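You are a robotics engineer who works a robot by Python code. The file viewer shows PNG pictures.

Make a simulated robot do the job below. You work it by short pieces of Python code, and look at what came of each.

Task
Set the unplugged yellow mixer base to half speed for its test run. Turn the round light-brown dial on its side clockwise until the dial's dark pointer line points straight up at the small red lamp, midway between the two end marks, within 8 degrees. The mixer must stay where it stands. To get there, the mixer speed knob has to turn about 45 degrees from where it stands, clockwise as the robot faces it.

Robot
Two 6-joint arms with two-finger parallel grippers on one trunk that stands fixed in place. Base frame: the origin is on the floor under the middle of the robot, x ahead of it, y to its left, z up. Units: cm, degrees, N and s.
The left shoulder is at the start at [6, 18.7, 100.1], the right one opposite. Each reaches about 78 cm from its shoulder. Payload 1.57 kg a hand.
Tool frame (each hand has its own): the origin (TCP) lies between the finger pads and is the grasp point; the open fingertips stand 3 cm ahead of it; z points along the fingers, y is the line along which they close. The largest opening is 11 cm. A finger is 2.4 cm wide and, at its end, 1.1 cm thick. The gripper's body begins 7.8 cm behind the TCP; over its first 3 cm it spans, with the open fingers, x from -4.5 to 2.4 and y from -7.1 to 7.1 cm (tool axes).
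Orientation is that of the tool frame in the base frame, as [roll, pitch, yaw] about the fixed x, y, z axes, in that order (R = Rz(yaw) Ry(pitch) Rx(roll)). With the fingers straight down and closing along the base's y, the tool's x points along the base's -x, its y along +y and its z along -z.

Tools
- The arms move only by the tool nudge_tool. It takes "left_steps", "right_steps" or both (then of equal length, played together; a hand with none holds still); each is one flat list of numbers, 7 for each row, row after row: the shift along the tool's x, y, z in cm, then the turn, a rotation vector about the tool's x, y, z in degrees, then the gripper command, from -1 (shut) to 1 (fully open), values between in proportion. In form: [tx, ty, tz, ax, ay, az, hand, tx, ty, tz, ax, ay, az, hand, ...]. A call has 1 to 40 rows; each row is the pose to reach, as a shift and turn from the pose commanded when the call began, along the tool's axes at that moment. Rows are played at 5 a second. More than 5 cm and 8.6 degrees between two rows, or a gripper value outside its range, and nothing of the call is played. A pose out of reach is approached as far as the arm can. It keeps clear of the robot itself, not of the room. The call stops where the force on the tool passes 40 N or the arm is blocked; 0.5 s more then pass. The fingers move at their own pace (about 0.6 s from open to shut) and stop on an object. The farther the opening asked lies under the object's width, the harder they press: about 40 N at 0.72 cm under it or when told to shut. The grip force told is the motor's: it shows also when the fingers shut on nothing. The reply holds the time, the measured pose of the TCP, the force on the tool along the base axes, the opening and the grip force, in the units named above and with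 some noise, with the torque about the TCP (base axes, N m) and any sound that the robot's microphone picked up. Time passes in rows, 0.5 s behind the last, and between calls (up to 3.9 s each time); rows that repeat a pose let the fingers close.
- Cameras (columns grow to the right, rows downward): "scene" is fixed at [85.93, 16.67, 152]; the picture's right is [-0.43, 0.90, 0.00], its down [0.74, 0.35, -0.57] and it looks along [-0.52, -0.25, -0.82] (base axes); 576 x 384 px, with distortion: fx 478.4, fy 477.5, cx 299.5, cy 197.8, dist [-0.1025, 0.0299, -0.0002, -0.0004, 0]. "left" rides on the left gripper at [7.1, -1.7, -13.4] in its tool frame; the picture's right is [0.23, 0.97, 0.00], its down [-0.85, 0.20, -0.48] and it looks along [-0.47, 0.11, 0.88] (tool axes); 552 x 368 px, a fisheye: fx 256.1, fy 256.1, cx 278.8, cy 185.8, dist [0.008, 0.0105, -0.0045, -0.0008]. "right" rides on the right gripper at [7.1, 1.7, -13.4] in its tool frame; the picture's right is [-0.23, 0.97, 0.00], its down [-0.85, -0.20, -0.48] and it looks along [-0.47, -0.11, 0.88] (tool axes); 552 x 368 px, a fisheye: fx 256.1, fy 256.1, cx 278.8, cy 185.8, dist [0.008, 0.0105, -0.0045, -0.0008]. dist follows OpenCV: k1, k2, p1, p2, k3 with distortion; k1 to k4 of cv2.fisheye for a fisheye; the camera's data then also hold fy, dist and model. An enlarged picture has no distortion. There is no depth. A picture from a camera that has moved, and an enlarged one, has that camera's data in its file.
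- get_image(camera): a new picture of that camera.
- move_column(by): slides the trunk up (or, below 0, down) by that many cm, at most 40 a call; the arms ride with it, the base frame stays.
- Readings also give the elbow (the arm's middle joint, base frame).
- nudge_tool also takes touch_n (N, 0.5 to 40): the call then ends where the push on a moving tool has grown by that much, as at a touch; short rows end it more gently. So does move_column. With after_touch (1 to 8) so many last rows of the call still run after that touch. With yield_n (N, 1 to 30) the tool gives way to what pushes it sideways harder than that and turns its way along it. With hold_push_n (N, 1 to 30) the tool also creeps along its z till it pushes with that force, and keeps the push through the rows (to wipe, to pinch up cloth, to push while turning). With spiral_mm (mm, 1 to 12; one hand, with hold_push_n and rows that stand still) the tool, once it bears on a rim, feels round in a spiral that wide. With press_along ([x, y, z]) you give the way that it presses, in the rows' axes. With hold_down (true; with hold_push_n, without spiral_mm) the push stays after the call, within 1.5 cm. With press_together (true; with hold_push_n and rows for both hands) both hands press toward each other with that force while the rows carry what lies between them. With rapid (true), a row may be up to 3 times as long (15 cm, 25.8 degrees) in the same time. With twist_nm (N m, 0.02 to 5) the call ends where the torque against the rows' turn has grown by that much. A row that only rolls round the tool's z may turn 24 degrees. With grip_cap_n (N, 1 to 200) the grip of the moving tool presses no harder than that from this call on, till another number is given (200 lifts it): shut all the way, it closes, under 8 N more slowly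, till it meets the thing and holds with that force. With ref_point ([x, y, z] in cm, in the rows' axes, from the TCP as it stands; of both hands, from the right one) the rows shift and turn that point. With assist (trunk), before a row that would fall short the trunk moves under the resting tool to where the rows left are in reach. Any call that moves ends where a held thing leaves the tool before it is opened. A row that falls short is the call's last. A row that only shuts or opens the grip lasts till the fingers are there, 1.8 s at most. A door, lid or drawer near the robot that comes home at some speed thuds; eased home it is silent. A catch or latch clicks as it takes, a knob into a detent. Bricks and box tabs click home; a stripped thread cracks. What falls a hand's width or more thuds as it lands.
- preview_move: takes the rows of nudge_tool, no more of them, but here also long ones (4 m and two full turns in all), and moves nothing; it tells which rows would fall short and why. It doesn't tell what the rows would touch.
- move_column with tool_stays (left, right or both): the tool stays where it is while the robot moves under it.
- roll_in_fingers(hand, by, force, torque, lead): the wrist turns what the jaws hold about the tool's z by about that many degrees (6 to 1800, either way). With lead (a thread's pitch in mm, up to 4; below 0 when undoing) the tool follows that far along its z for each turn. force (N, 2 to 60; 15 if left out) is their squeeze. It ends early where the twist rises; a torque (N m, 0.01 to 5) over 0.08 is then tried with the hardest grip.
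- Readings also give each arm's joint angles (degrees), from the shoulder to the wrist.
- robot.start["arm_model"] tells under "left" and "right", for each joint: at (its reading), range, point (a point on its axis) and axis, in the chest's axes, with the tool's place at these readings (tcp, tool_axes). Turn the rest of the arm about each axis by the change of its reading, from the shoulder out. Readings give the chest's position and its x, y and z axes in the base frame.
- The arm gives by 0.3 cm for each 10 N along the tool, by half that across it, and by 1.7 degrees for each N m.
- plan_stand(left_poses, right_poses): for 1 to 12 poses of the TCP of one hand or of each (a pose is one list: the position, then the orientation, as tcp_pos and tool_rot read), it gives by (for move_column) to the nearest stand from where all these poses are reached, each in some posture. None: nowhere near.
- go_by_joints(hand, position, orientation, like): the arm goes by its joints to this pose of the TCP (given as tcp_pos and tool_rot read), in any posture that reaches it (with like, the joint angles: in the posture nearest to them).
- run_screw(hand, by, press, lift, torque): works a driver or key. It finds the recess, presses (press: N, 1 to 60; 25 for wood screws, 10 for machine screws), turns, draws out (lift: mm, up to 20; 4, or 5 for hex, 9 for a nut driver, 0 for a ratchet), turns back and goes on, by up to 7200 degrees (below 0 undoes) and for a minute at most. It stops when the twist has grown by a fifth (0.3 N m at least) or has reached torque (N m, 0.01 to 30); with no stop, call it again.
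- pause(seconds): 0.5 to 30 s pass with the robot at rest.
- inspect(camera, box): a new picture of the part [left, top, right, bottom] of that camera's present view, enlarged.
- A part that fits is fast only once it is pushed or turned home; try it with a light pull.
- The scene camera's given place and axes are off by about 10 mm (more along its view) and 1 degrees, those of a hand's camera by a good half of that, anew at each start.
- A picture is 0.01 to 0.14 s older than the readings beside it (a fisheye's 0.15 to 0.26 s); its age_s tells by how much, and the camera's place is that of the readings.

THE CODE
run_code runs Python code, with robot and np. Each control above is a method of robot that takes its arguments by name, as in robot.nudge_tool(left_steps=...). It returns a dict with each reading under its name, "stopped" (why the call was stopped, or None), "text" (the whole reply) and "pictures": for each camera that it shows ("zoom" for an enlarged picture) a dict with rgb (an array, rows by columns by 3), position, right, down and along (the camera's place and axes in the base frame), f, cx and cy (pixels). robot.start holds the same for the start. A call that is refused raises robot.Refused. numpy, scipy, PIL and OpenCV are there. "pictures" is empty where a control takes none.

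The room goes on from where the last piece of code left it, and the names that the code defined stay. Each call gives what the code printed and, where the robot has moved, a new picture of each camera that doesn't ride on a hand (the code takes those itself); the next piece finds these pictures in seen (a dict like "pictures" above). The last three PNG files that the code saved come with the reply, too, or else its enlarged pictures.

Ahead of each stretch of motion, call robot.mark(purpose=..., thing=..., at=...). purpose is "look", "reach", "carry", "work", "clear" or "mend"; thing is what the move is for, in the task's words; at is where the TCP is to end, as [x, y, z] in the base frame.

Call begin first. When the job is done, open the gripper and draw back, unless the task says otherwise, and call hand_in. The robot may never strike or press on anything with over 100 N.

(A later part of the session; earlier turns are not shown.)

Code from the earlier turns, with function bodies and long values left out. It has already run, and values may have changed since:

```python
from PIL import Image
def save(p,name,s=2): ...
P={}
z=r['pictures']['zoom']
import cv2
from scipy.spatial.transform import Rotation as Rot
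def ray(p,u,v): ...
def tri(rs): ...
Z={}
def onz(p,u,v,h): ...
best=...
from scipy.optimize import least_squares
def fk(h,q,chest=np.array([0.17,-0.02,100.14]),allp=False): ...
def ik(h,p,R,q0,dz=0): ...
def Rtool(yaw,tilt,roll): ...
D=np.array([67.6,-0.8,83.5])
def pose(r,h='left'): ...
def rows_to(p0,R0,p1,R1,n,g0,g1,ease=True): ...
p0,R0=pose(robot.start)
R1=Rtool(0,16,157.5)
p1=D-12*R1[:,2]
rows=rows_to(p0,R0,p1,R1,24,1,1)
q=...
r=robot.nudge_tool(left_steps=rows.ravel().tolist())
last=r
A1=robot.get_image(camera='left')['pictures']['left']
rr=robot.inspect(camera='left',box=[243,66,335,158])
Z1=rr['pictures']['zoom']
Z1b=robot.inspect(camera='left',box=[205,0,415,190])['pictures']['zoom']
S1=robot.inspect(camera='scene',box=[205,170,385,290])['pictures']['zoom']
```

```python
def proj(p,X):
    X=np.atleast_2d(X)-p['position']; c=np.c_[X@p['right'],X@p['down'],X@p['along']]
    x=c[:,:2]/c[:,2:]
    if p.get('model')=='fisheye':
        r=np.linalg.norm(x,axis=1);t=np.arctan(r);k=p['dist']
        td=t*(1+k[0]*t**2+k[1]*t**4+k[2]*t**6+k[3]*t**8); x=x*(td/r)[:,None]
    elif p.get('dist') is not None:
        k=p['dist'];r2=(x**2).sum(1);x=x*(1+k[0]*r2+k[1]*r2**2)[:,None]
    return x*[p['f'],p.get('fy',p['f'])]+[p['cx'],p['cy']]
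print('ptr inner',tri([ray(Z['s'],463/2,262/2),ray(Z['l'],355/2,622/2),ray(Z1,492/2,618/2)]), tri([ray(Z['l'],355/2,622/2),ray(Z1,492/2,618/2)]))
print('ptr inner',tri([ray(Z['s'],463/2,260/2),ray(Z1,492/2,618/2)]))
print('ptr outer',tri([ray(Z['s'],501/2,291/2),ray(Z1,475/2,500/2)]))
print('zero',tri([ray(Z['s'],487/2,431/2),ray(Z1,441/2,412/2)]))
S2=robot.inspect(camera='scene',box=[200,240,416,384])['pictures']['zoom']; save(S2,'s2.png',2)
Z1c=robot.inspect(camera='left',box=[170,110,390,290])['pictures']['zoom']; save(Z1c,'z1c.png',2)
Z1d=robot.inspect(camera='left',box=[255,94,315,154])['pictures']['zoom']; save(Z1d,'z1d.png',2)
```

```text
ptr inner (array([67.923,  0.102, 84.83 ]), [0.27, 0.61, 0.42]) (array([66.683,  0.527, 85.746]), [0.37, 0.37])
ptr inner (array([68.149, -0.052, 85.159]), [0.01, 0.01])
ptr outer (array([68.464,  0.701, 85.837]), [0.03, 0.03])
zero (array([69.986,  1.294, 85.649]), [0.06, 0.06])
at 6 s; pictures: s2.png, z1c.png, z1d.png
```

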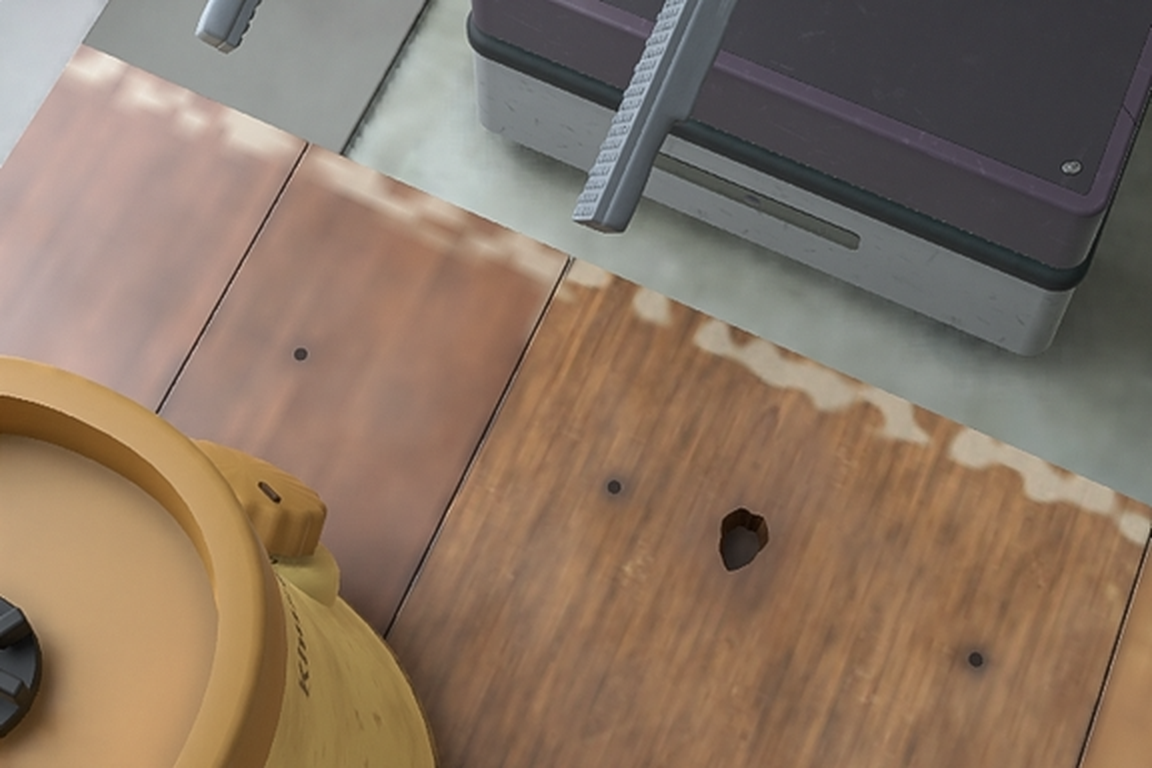

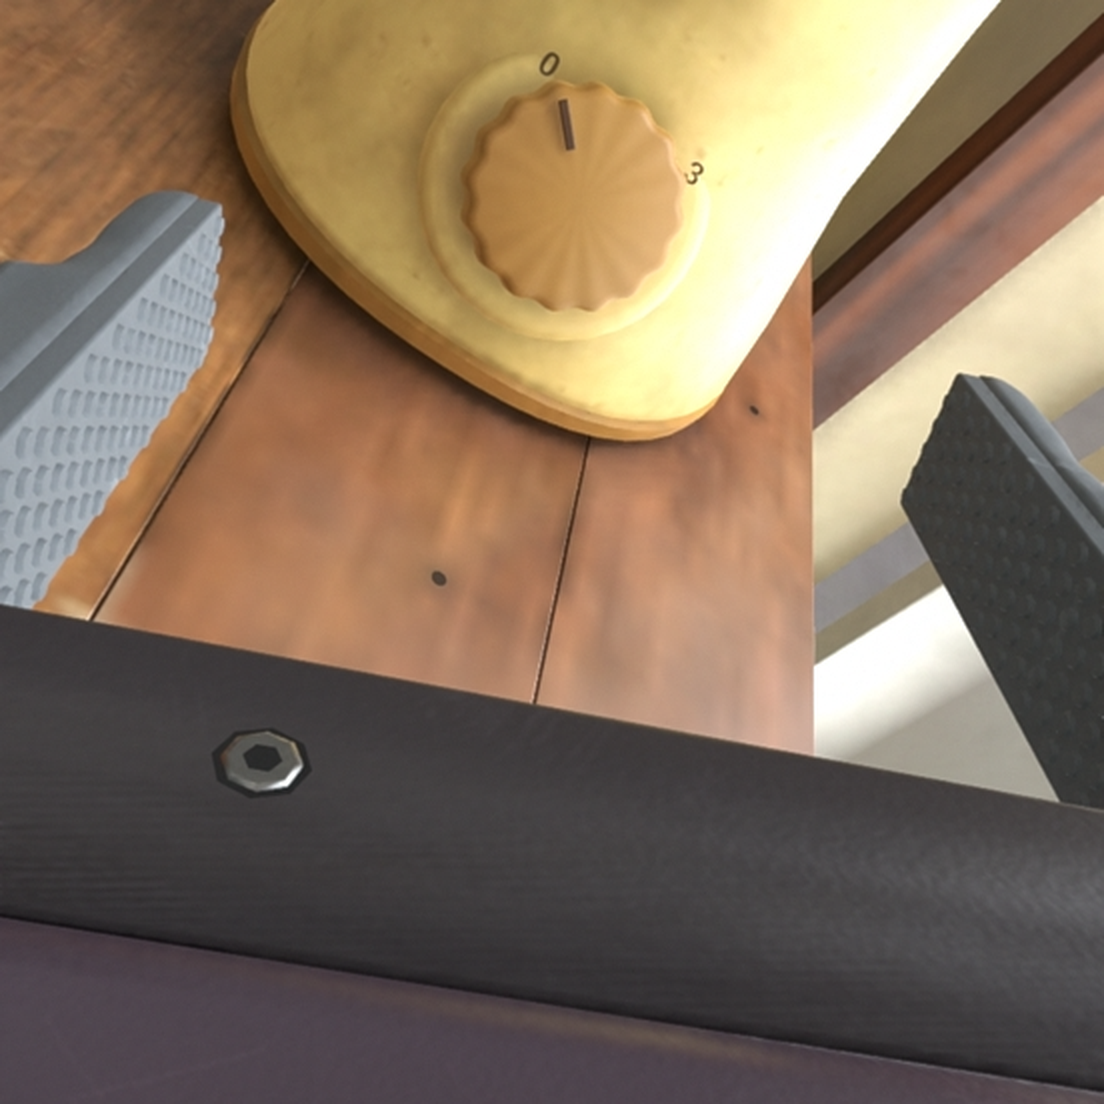

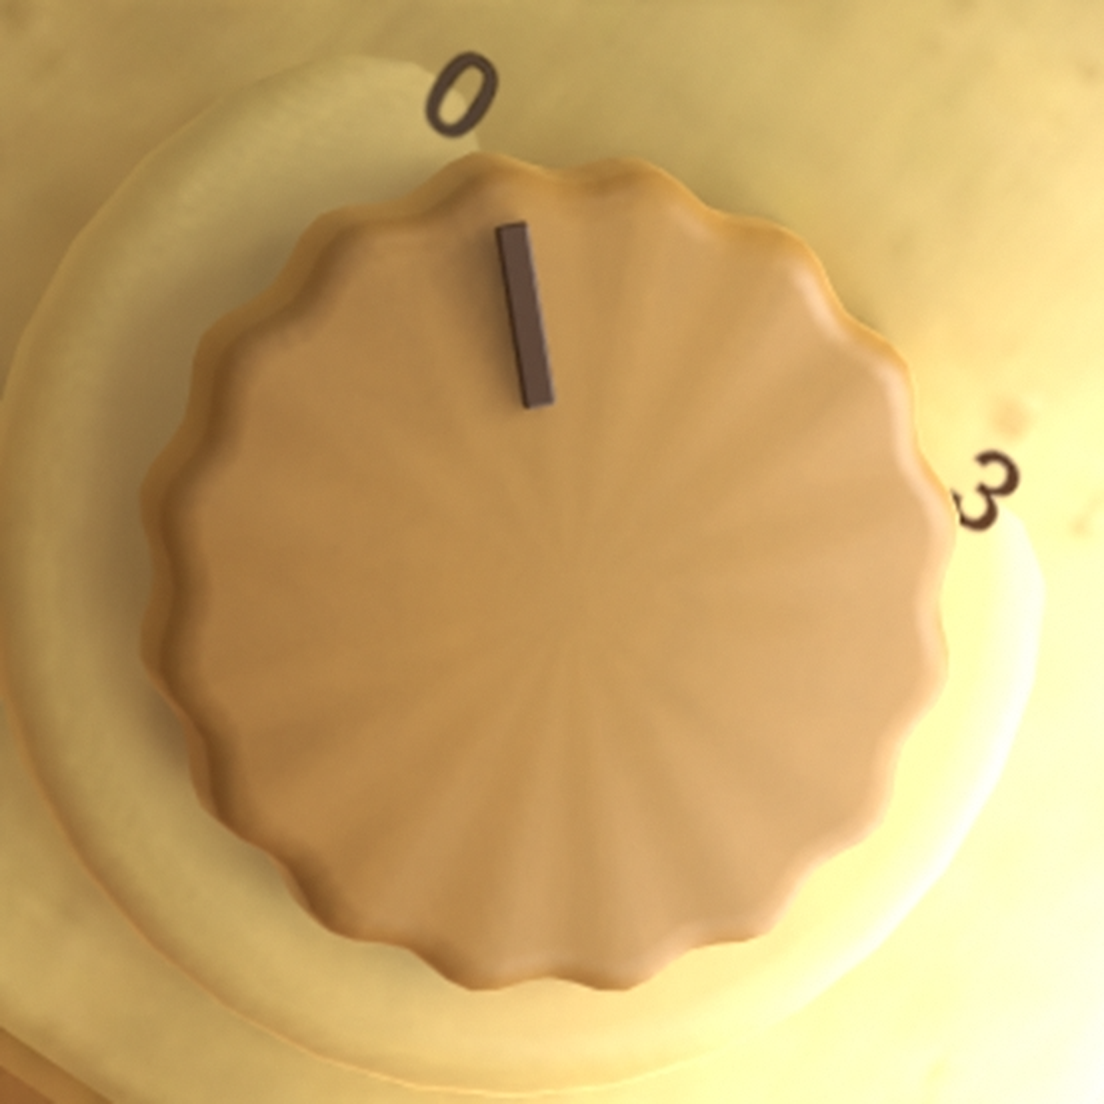

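```python
def uv2(u,v,s=2): return np.array([(u+.5)/s-.5,(v+.5)/s-.5])
def adj(p,*offs):
    q=dict(p);M=np.c_[p['right'],p['down'],p['along']];o=np.array(p['position'],float)
    for d in offs:
        o=o+M@d[:3];M=M@Rot.from_rotvec(d[3:],degrees=True).as_matrix()
    q.update(position=o,right=M[:,0],down=M[:,1],along=M[:,2]);return q
L0,R0p=P['left'],P['right']
obs=[('n1','s',S2,614,487,1),('n1','l0',Z['l'],940,187,2),('n1','r0',R0p,870,273,1.5),
('n2','s',S2,976,659,1),('n2','l0',L0,559,371,1.5),('n2','r0',R0p,951,260,1.5),('n2','l1',A1,167,203,1.5),
('n3','l0',L0,631,385,1.5),('n3','r0',R0p,997,253,1.5),('n3','l1',A1,83,145,1.5),
('n0','s',S2,301,354,1),('n0','l1',Z1c,439,578,1.5),
('nB','r0',Z['r'],147,703,2),('nB','l1',Z1c,754,410,1.5),
('nk','s',S2,743,538,4),('nk','l0',L0,489,351,2),('nk','r0',R0p,900,266,2),('nk','l1',A1,265,276,3),
('nc','s',S2,82,44,4),('nc','l0',L0,257,251,3),('nc','r0',R0p,656,249,3),
('pi','s',Z['s'],463,260,3),('pi','l0',Z['l'],355,622,3),('pi','l1',Z1d,540,405,3),
('po','s',Z['s'],500,290,3),('po','l1',Z1d,512,226,3),
('zero','s',Z['s'],487,431,4),('zero','l1',Z1d,462,94,3)]
poses={'l1':pose(last)}
tobs=[('s0','l1',A1,270,455,2),('s1','l1',A1,436,495,2),('s2','l1',A1,813,549,2),('s3','l1',A1,911,555,2),
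('s0','s',S1,853,239,2),('s1','s',S1,776,200,2),('s2','s',S1,586,104,2),('s3','s',S1,507,63,2),
('f++','l1',Z1c,961,375,4),('f-+','l1',Z1c,902,500,4),('f+-','l1',Z1c,221,205,4),('f--','l1',Z1c,213,335,8),('f--','s',S1,657,714,4),('f+-','s',S1,688,724,6),('f++','s',S1,247,503,6)]
def toolpt(n,t):
    sx,sz,a,b,w,fz,fy=t
    if n[0]=='s': return np.array([sx,[-a,-b,b,a][int(n[1])],sz])
    return np.array([w*(1 if n[1]=='+' else -1),fy*(1 if n[2]=='+' else -1),fz])
def solve(obs,views):
    names=sorted({o[0] for o in obs})
    X0=[tri([ray(o[2],*uv2(o[3],o[4])) for o in obs if o[0]==n])[0] for n in names]
    nv=len(views)
    def unpack(x):
        c={'s':x[:6],'l':x[6:12],'r':x[12:18]}; v={k:x[18+6*i:24+6*i] for i,k in enumerate(views)}; k=18+6*nv
        return c,v,x[k:k+7],x[k+7],dict(zip(names,x[k+8:].reshape(-1,3)))
    def cam(c,v,view,p): return adj(p,c['s']) if view=='s' else adj(p,v[view],c[view[0]])
    def f(x):
        c,v,t,tz,X=unpack(x);res=[]
        for n,view,p,u,w,s in obs: res+=list((proj(cam(c,v,view,p),X[n])[0]-uv2(u,w))*2/s)
        pp,RR=poses['l1']
        for n,view,p,u,w,s in tobs: res+=list((proj(adj(p,c[view[0]]),pp+RR@toolpt(n,t))[0]-uv2(u,w))*2/s)
        res+=list(c['s']/[.7,.7,1.3,.7,.7,.7])+list(c['l']/.45)+list(c['r']/.45)
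        for k in v: res+=list(v[k]/[.07,.07,.07,.12,.12,.12])
        res+=[(t[4]-1.1)/.2,(t[5]-3)/.08,(t[6]-5.5)/.06]
        res+=[(X[n][2]-tz)/.05 for n in names if n[0]=='n']
        return np.array(res)
    x0=np.r_[np.zeros(18+6*nv),[2.4,-8.8,5,2.7,1.1,3,5.5],76.4,np.ravel(X0)]
    s=least_squares(f,x0,loss='soft_l1'); c,v,t,tz,X=unpack(s.x)
    print('cost',s.cost,c,v,t,tz,sep='\n'); print(X)
    print([(o[0],o[1],np.round(s.fun[2*i:2*i+2],1).tolist()) for i,o in enumerate(obs+tobs) if np.abs(s.fun[2*i:2*i+2]).max()>1.5])
    return c,v,t,tz,X
C,V,T,TZ,X=solve(obs,['l0','l1','r0'])
```

```text
cost
12.002796083896683
{'s': array([-0.153,  1.062,  2.494, -0.524, -0.079,  0.725]), 'l': array([-0.525,  0.407,  0.836, -0.142, -0.159, -0.104]), 'r': array([-0.024,  0.175, -0.03 , -0.116,  0.076, -0.012])}
{'l0': array([-0.016, -0.003, -0.016,  0.002, -0.048,  0.014]), 'l1': array([-0.001, -0.002,  0.041, -0.005,  0.041, -0.012]), 'r0': array([-0.001,  0.004, -0.001, -0.008,  0.005, -0.001])}
[ 2.279 -8.643  4.576  2.503  1.116  2.98   5.561]
76.03215707154611
{'n0': array([62.628, -2.934, 76.033]), 'n1': array([62.372,  7.588, 76.036]), 'n2': array([62.578, 19.095, 76.031]), 'n3': array([62.54 , 26.8  , 76.037]), 'nB': array([ 76.888, -12.147,  76.03 ]), 'nc': array([ 56.06 , -14.714,  76.03 ]), 'nk': array([62.132, 11.661, 76.028]), 'pi': array([68.73 , -0.128, 83.856]), 'po': array([69.039,  0.631, 84.55 ]), 'zero': array([70.541,  1.2  , 84.379])}
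[('f--', 'l1', [-0.7, 1.7]), ('f+-', 's', [-1.4, -1.7])]
at 6 s; pictures: none, as the robot has not moved
```

```python
def cam(view,p): return adj(p,C['s']) if view=='s' else adj(p,V.get(view,np.zeros(6)),C[view[0]])
three=onz(cam('l1',Z1d),*uv2(987,491),X['zero'][2]); print('three',three,'yaw',np.degrees(np.arctan2(three[0]-X['zero'][0],X['zero'][1]-three[1])))
def fit_se(A,x0):
    def f(x):
        c,s=np.cos(np.radians(x[2])),np.sin(np.radians(x[2]));d=A-x[:2];u=d@[c,s];v=d@[-s,c]
        return (np.abs(u)**x[4]+np.abs(v)**x[4])**(1/x[4])-x[3]
    s=least_squares(f,x0);return s.x,np.std(s.fun)
# boundary between yellow body and brown foot ring
for h in (77,77.5,78,78.5):
    A=[onz(cam('l0',Z['l']),*uv2(*uv),h) for uv in [(440,427),(560,452),(680,512),(770,585),(830,680),(853,750)]]
    A+=[onz(cam('r0',Z['r']),*uv2(*uv),h) for uv in [(463,385),(400,440),(345,510),(310,585),(293,680),(293,778)]]
    A+=[onz(cam('l1',Z1c),*uv2(*uv),h) for uv in [(247,75),(268,165),(340,252),(430,328),(530,392),(620,421),(690,412)]]
    print(h,fit_se(np.array(A)[:,:2],[77,-1,0,9.5,2.5]))
for h in (97,98,99):
    A=[onz(cam('s',z),*uv,h) for uv in [(55,325),(70,262),(100,212),(160,160),(217,144),(280,157),(330,187),(368,240),(378,295),(368,350)]]
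    print(h,fit_se(np.array(A)[:,:2],[77,-1,0,7,2.5]))
# lobes (front rim), clockwise from the pointer's
lob={0:(497,178),1:(640,180),2:(795,245),3:(898,368),4:(951,520),5:(944,668),6:(882,822),7:(768,933),8:(625,988),9:(478,988),10:(338,928),11:(222,818),12:(167,665),13:(168,505),14:(228,350),15:(345,232)}
def dialframe(yaw,tilt):
    R=Rtool(yaw,tilt,180); return R  # x up, y right, z in
def dialpt(c,R,r,ang,dep): return c+R@np.array([r*np.cos(np.radians(ang)),r*np.sin(np.radians(ang)),dep])
def f(x):
    c=x[:3];R=dialframe(x[3],x[4]);res=[]
    for k,uv in lob.items(): res+=list((proj(cam('l1',Z1d),dialpt(c,R,x[5],x[6]+22.5*k,0))[0]-uv2(*uv))/4)
    res+=list((dialpt(c,R,x[7],x[6],x[9])-X['pi'])/.02)+list((dialpt(c,R,x[8],x[6],x[9])-X['po'])/.02)
    return np.array(res)
s=least_squares(f,[68.7,-.8,83,0,22,2.5,-45,1,2.1,-.3]);print(s.x,s.cost);DX=s.x
def overlay(p,view,name,x,dep=1.6,s=2):
    im=cv2.resize(p['rgb'],None,fx=s,fy=s,interpolation=cv2.INTER_CUBIC).copy();q=cam(view,p);R=dialframe(x[3],x[4])
    for k in range(16):
        a=((proj(q,[dialpt(x[:3],R,x[5],x[6]+22.5*k,d) for d in (0,dep)])+.5)*s-.5).round().astype(int)
        cv2.line(im,tuple(a[0].tolist()),tuple(a[1].tolist()),(0,0,255),1);cv2.circle(im,tuple(a[0].tolist()),3,(255,0,0),-1)
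    Image.fromarray(im).save(name)
overlay(Z['s'],'s','o1.png',DX);overlay(Z['l'],'l0','o2.png',DX);overlay(Z1d,'l1','o3.png',DX)
```

```text
three [70.543 -3.123 84.379] yaw 0.03167061873714791
77 (array([78.085, -0.989,  0.063,  8.872,  2.304]), np.float64(0.06983912832504834))
77.5 (array([77.651, -0.987, -0.346,  8.968,  2.256]), np.float64(0.0691765218012493))
78 (array([77.223, -0.985, -0.614,  9.077,  2.205]), np.float64(0.1478071339388362))
78.5 (array([76.794, -0.984, -0.771,  9.192,  2.155]), np.float64(0.23366020184105074))
97 (array([78.161, -0.616, -4.68 ,  6.616,  2.17 ]), np.float64(0.10994880231365066))
98 (array([78.301, -0.293, -4.681,  6.489,  2.17 ]), np.float64(0.1078484740036799))
99 (array([78.447,  0.035, 42.416,  6.55 ,  1.872]), np.float64(0.109925544096739))
[ 68.723  -0.987  82.89    1.209  27.671   2.593 -44.664   1.22    2.294
  -0.444] 5.599542054826779
at 6 s; pictures: o1.png, o2.png, o3.png
```

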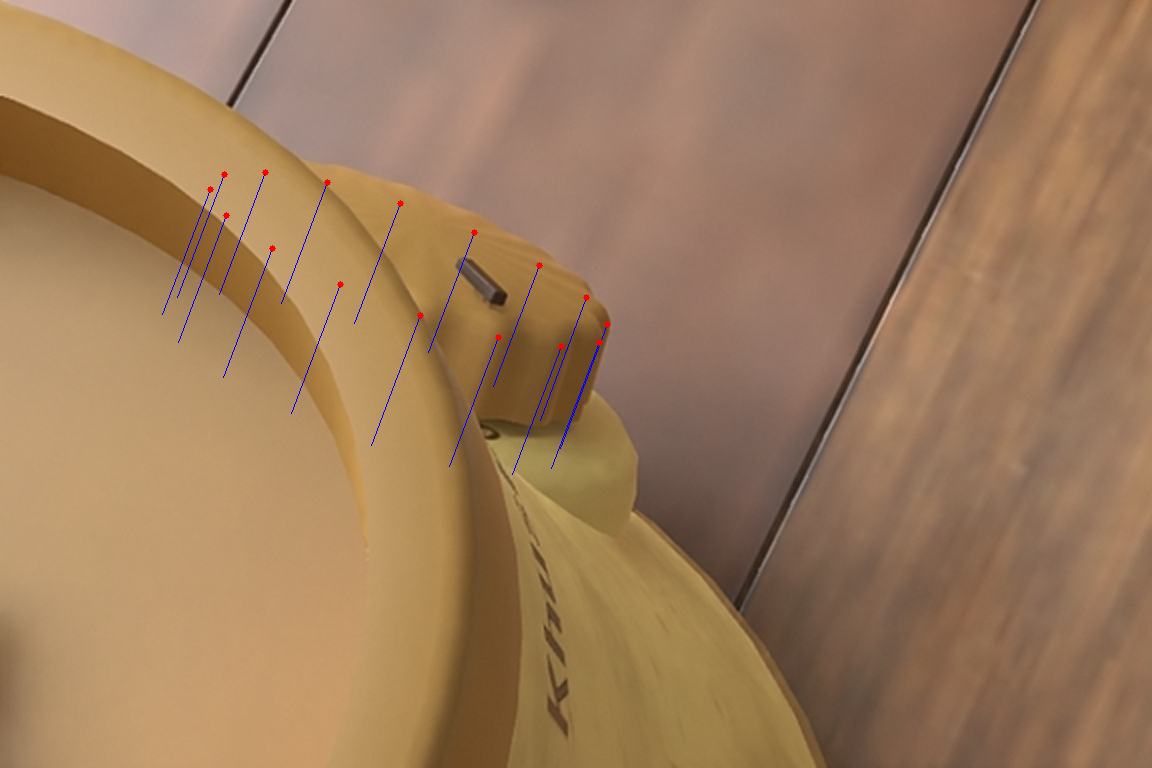

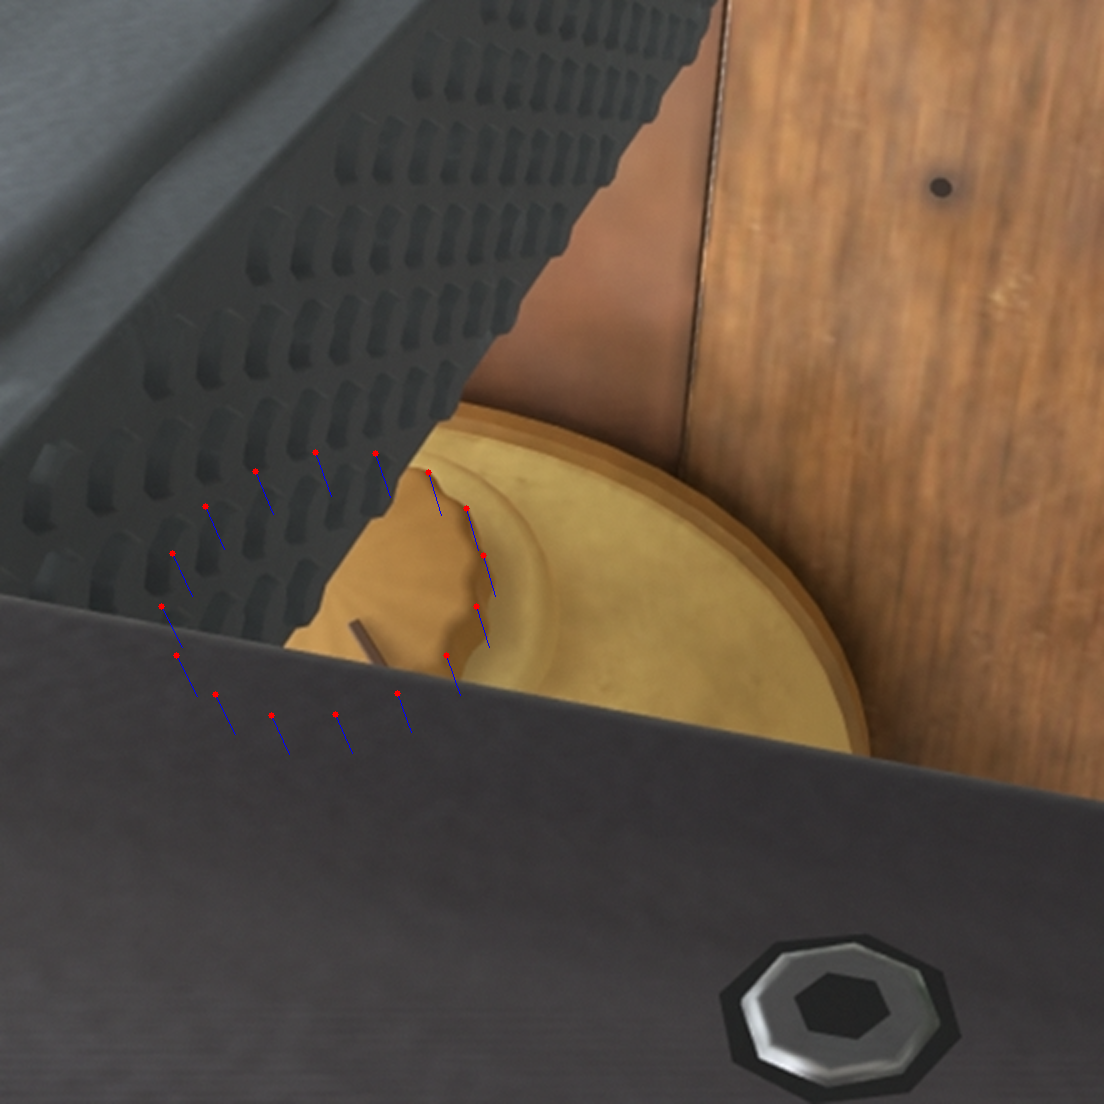

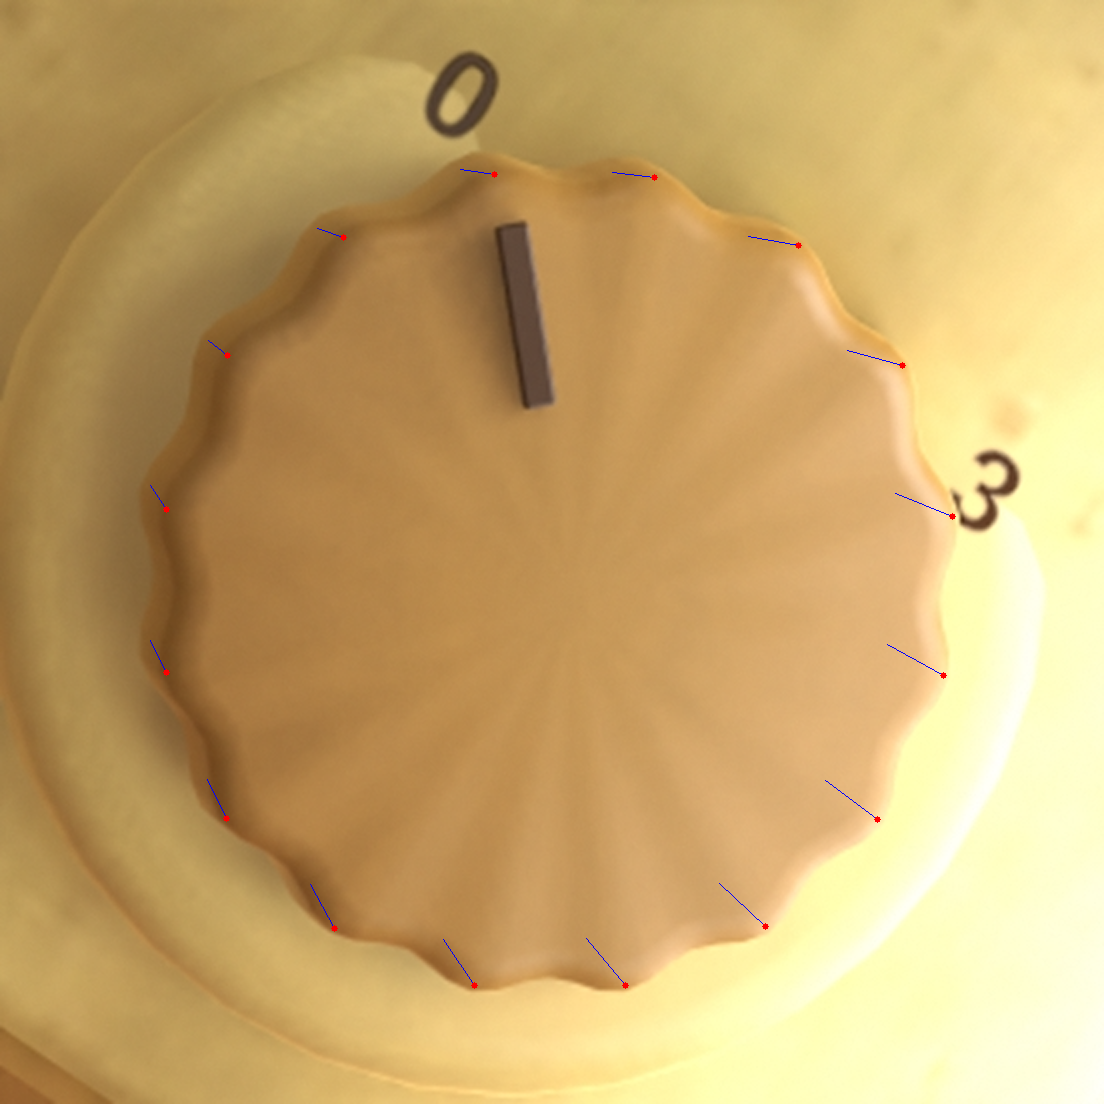

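```python
Dc=np.array([68.72,-0.98,82.89])
R2=Rtool(0,26,157.5); p2=Dc-4.6*R2[:,2]
g=lambda w: w/5.5-1
rows=rows_to(p1,R1,p2,R2,8,1,g(6.8))
pv=robot.preview_move(left_steps=rows.ravel().tolist())['text'];print(pv,p2)
assert 'every row' in pv
robot.mark(purpose='reach',thing='mixer speed dial',at=p2.tolist())
r=robot.nudge_tool(left_steps=rows.ravel().tolist()); print(r['text']); last2=r
rr=robot.get_image(camera='left');A2=rr['pictures']['left']; save(A2,'a2.png')
c=proj(cam('l2',A2),Dc)[0];print(c)
Z2=robot.inspect(camera='left',box=[int(c[0]-62),int(c[1]-78),int(c[0]+66),int(c[1]+50)])['pictures']['zoom']; save(Z2,'z2.png',2)
S3=robot.inspect(camera='scene',box=[195,285,303,357])['pictures']['zoom']; save(S3,'s3.png',2)
```

```text
every row is in reach [64.586 -0.98  84.907]
time_s: 7.9
left_tcp_pos: [64.51, -0.96, 84.87]
left_tool_rot: [142.0, -56.3, 43.3]
left_wrist_force: [0.7, 0.4, -0.4]
left_torque: [0.0, 0.0, 0.0]
left_grip_width: 6.81
left_finger_force: 0.0
left_joint angles: [-28.4, 52.7, 0.0, 93.8, -134.4, 37.0, -3.7]
left_elbow: [27.79, 7.15, 115.15]
right_tcp_pos: [49.59, -22.32, 107.34]
right_tool_rot: [-180.0, -0.1, 179.9]
right_wrist_force: [0.5, -0.4, -0.5]
right_torque: [0.02, -0.02, 0.02]
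right_grip_width: 10.99
right_finger_force: 0.0
right_joint angles: [4.7, 41.3, 0.0, 27.0, 0.0, 111.7, -4.6]
right_elbow: [27.04, -20.36, 119.24]
left joints allow a turn about the tool's z of: [170.0, -170.0]
trunk travel left (down, up): [-52.9, 46.1]
chest position: [0.2, -0.07, 100.14]
chest axes: [[1.0, 0.0, -0.0019], [0.0, 1.0, 0.0007], [0.0019, -0.0007, 1.0]]
[287.993 149.019]
at 8 s; pictures: scene, a2.png, z2.png, s3.png
```

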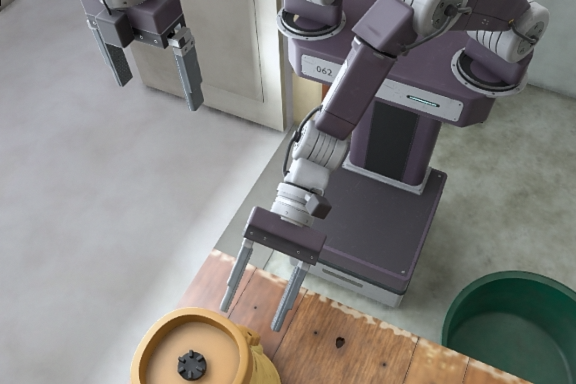

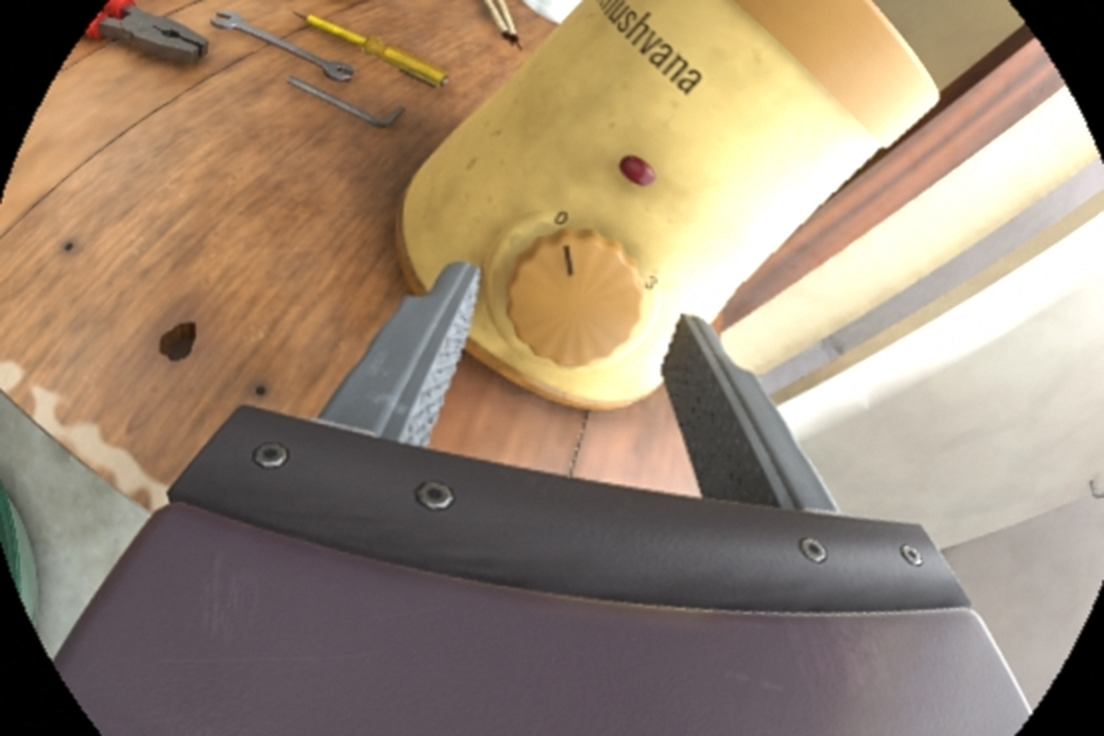

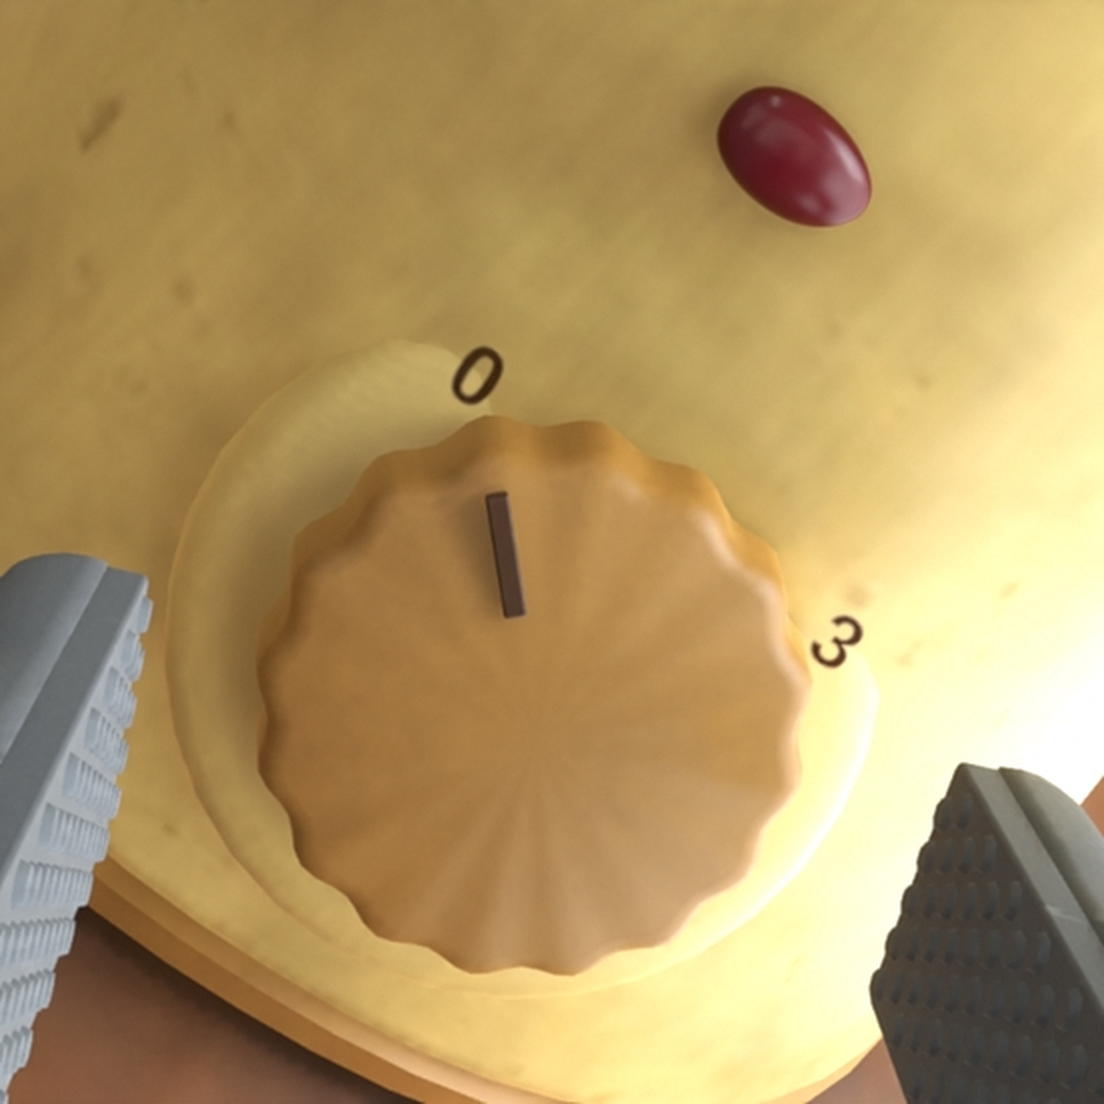

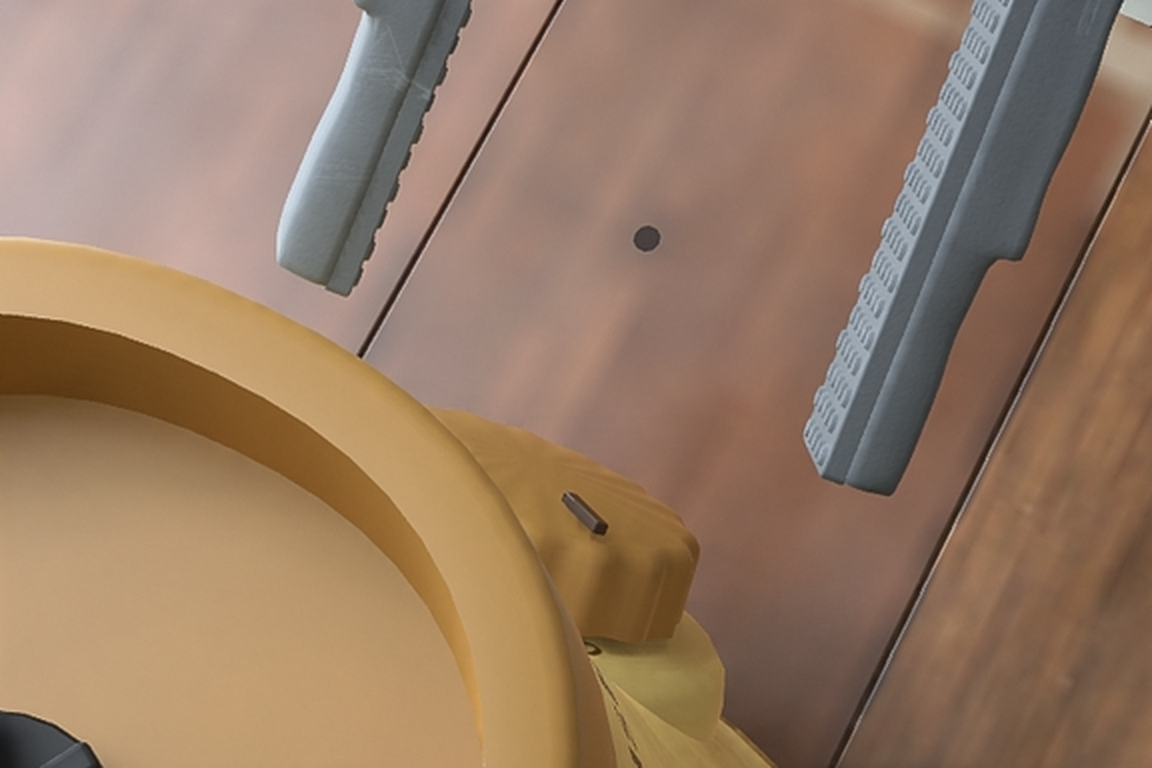

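```python
obs2=obs+[('n1','l2',A2,261,390,1.5),('n2','l2',A2,69,246,1.5),('nk','l2',A2,178,341,3),
('pi','l2',Z2,514,616,2),('po','l2',Z2,497,496,2),('zero','l2',Z2,478,376,2),('three','l2',Z2,838,642,3),('three','l1',Z1d,987,491,4),
('lamp','l2',Z2,794,157,3),('lamp','l1',Z1,735,183,3)]
C,V,T,TZ,X=solve(obs2,['l0','l1','r0','l2'])
pp,RR=pose(last2)
for n,p,view,uv in [((1,1),S3,'s',(348,296)),((1,-1),S3,'s',(821,476)),((-1,-1),S3,'s',(804,438)),((1,1),Z2,'l2',(960,764)),((-1,1),Z2,'l2',(870,990)),((1,-1),Z2,'l2',(147,576))]:
    print(n,view,(proj(cam(view,p),pp+RR@[n[0]*T[4],n[1]*(T[6]-2.1),T[5]])[0]+.5)*2-.5,uv)
lob2={4:(809,680),5:(799,778),6:(748,872),7:(666,941),8:(572,974),9:(470,972),10:(372,932),11:(300,860),12:(261,768),13:(266,665),14:(306,566),15:(385,492),0:(492,459),1:(608,465),2:(712,512),3:(780,590)}
lobl={10:(428,471),11:(467,507),12:(483,555),13:(476,607),14:(447,655)}
lobs={12:(608,322),13:(598,338)}
def f(x):
    c=x[:3];R=dialframe(x[3],x[4]);res=[]
    for view,p,L,sg in (('l1',Z1d,lob,5),('l2',Z2,lob2,4),('l0',Z['l'],lobl,4),('s',Z['s'],lobs,6)):
        for k,uv in L.items(): res+=list((proj(cam(view,p),dialpt(c,R,x[5],x[6]+22.5*k,0))[0]-uv2(*uv))*2/sg)
    res+=list((dialpt(c,R,x[7],x[6],x[9])-X['pi'])/.02)+list((dialpt(c,R,x[8],x[6],x[9])-X['po'])/.02)
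    return np.array(res)
s=least_squares(f,DX);print(s.x,s.cost);DX=s.x
Rd=dialframe(DX[3],DX[4])
for n in ('zero','three','lamp','pi','po'): 
    v=Rd.T@(X[n]-DX[:3]);print(n,v,np.degrees(np.arctan2(v[1],v[0])))
print('dial in tool',RR.T@(DX[:3]-pp),RR.T@Rd[:,2])
overlay(S3,'s','o1.png',DX,1.1);overlay(Z2,'l2','o2.png',DX,1.1)
```

```text
cost
15.404112902115498
{'s': array([-0.177,  0.992,  2.209, -0.553, -0.049,  0.852]), 'l': array([-0.523,  0.391,  0.77 , -0.177, -0.17 , -0.11 ]), 'r': array([-0.1  ,  0.163, -0.031, -0.044,  0.041,  0.082])}
{'l0': array([-0.012, -0.017, -0.013,  0.027, -0.03 ,  0.054]), 'l1': array([ 0.   ,  0.052,  0.116, -0.101,  0.033,  0.023]), 'r0': array([-0.002,  0.004, -0.001, -0.003,  0.003,  0.006]), 'l2': array([ 0.006, -0.061, -0.066,  0.073, -0.   , -0.097])}
[ 2.301 -8.676  4.596  2.514  1.126  2.992  5.582]
75.90824458469389
{'lamp': array([70.931,  0.174, 87.539]), 'n0': array([62.629, -3.004, 75.904]), 'n1': array([62.404,  7.576, 75.917]), 'n2': array([62.636, 19.14 , 75.907]), 'n3': array([62.585, 26.844, 75.912]), 'nB': array([ 76.88 , -12.245,  75.905]), 'nc': array([ 56.013, -14.816,  75.907]), 'nk': array([62.177, 11.669, 75.904]), 'pi': array([68.754, -0.193, 83.743]), 'po': array([69.074,  0.566, 84.447]), 'three': array([70.548, -3.192, 84.278]), 'zero': array([70.579,  1.127, 84.27 ])}
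[('f--', 'l1', [-0.7, 1.8]), ('f+-', 's', [-1.3, -1.7])]
(1, 1) s [341.244 304.061] (348, 296)
(1, -1) s [816.743 482.206] (821, 476)
(-1, -1) s [799.243 444.063] (804, 438)
(1, 1) l2 [958.543 756.683] (960, 764)
(-1, 1) l2 [873.541 982.622] (870, 990)
(1, -1) l2 [152.138 575.337] (147, 576)
[ 68.894  -1.077  82.691  -4.009  26.142   2.599 -46.3     1.221   2.303
  -0.68 ] 428.641183756066
zero [ 2.091 -2.316  0.675] -47.93316928565521
three [2.217 1.994 0.915] 41.972637890775076
lamp [ 5.209 -1.391 -0.39 ] -14.946317340240231
pi [ 0.855 -0.872 -0.644] -45.55093784567901
po [ 1.605 -1.651 -0.715] -45.82561345132776
dial in tool [-0.087  0.099  4.895] [-0.029  0.058  0.998]
at 8 s; pictures: o1.png, o2.png
```

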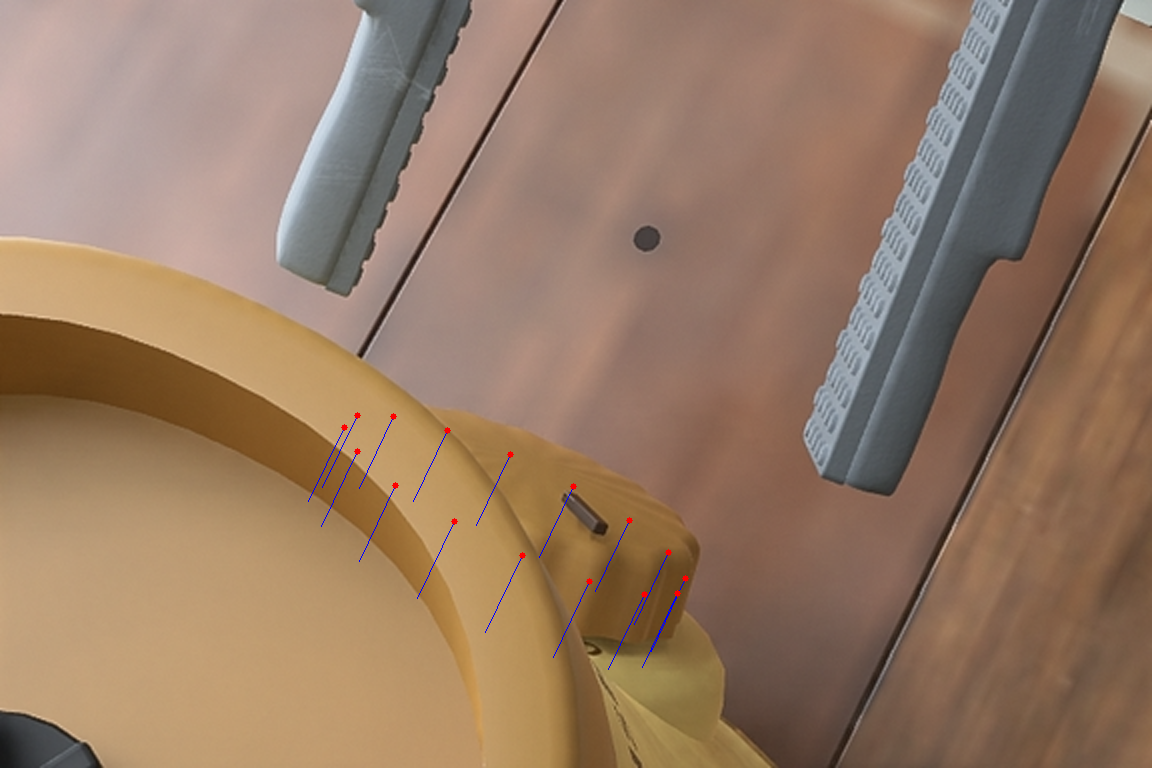

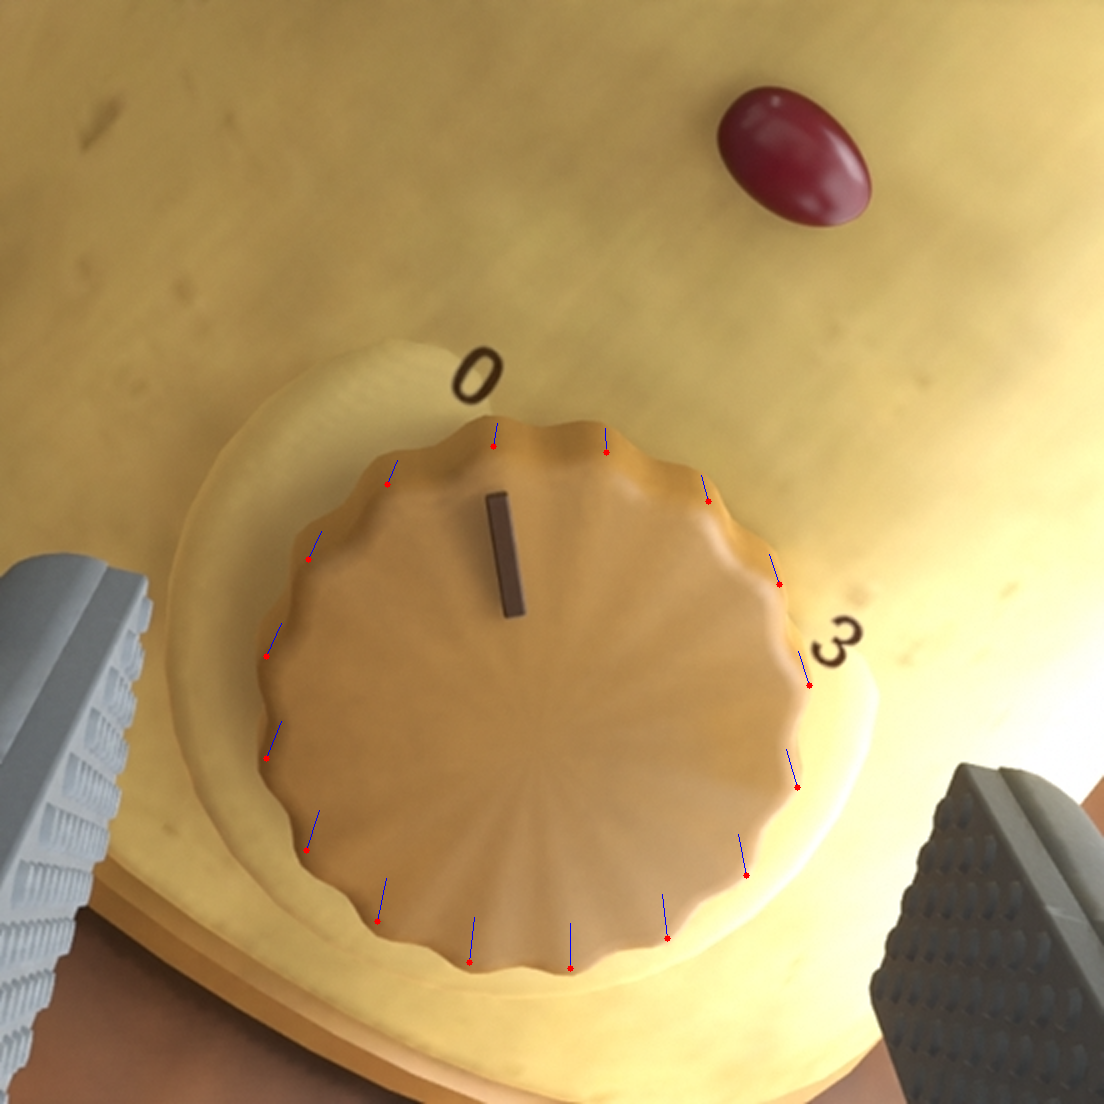

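```python
lobs={13:(608,322),14:(598,338)}
for sh in (0,1):
    lobl={10+sh:(428,471),11+sh:(467,507),12+sh:(483,555),13+sh:(476,607),14+sh:(447,655)}
    s=least_squares(f,DX);print(sh,s.x,s.cost)
    if sh==0 or s.cost<best.cost: best=s
DX=best.x
Rd=dialframe(DX[3],DX[4])
for n in ('zero','three','lamp','pi','po'): 
    v=Rd.T@(X[n]-DX[:3]);print(n,v,np.degrees(np.arctan2(v[1],v[0])))
print('dial in tool',RR.T@(DX[:3]-pp),RR.T@Rd[:,2])
print('cmd vs meas',R2.T@(pp-p2),Rot.from_matrix(R2.T@RR).as_rotvec(degrees=True))
o,d=ray(cam('l2',Z2),*uv2(794,157))
for xx in (71,71.5,72): 
    L=o+d*(xx-o[0])/d[0];v=Rd.T@(L-DX[:3]);print(L,np.degrees(np.arctan2(v[1],v[0])))
overlay(S3,'s','o1.png',DX,1.1);overlay(Z2,'l2','o2.png',DX,1.1)
```

```text
0 [ 68.83   -1.065  82.733  -2.855  25.367   2.594 -45.815   1.223   2.305
  -0.564] 436.6158292442682
1 [ 68.681  -1.048  82.817  -0.493  27.436   2.584 -45.112   1.207   2.29
  -0.391] 32.497587978908626
zero [ 2.156 -2.191  0.999] -45.46390626042563
three [2.166 2.128 1.001] 44.50158594929067
lamp [ 5.223 -1.241 -0.188] -13.368849861533029
pi [ 0.852 -0.855 -0.368] -45.11975572392499
po [ 1.621 -1.617 -0.414] -44.92994873187505
dial in tool [-0.057  0.079  4.648] [-0.028 -0.002  1.   ]
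cmd vs meas [-0.053 -0.044 -0.052] [0.054 0.102 0.134]
[71.     0.158 87.507] -13.202440799394626
[71.5    0.057 87.265] -12.152946448625311
[72.    -0.045 87.024] -11.1017658729004
at 8 s; pictures: o1.png, o2.png
```

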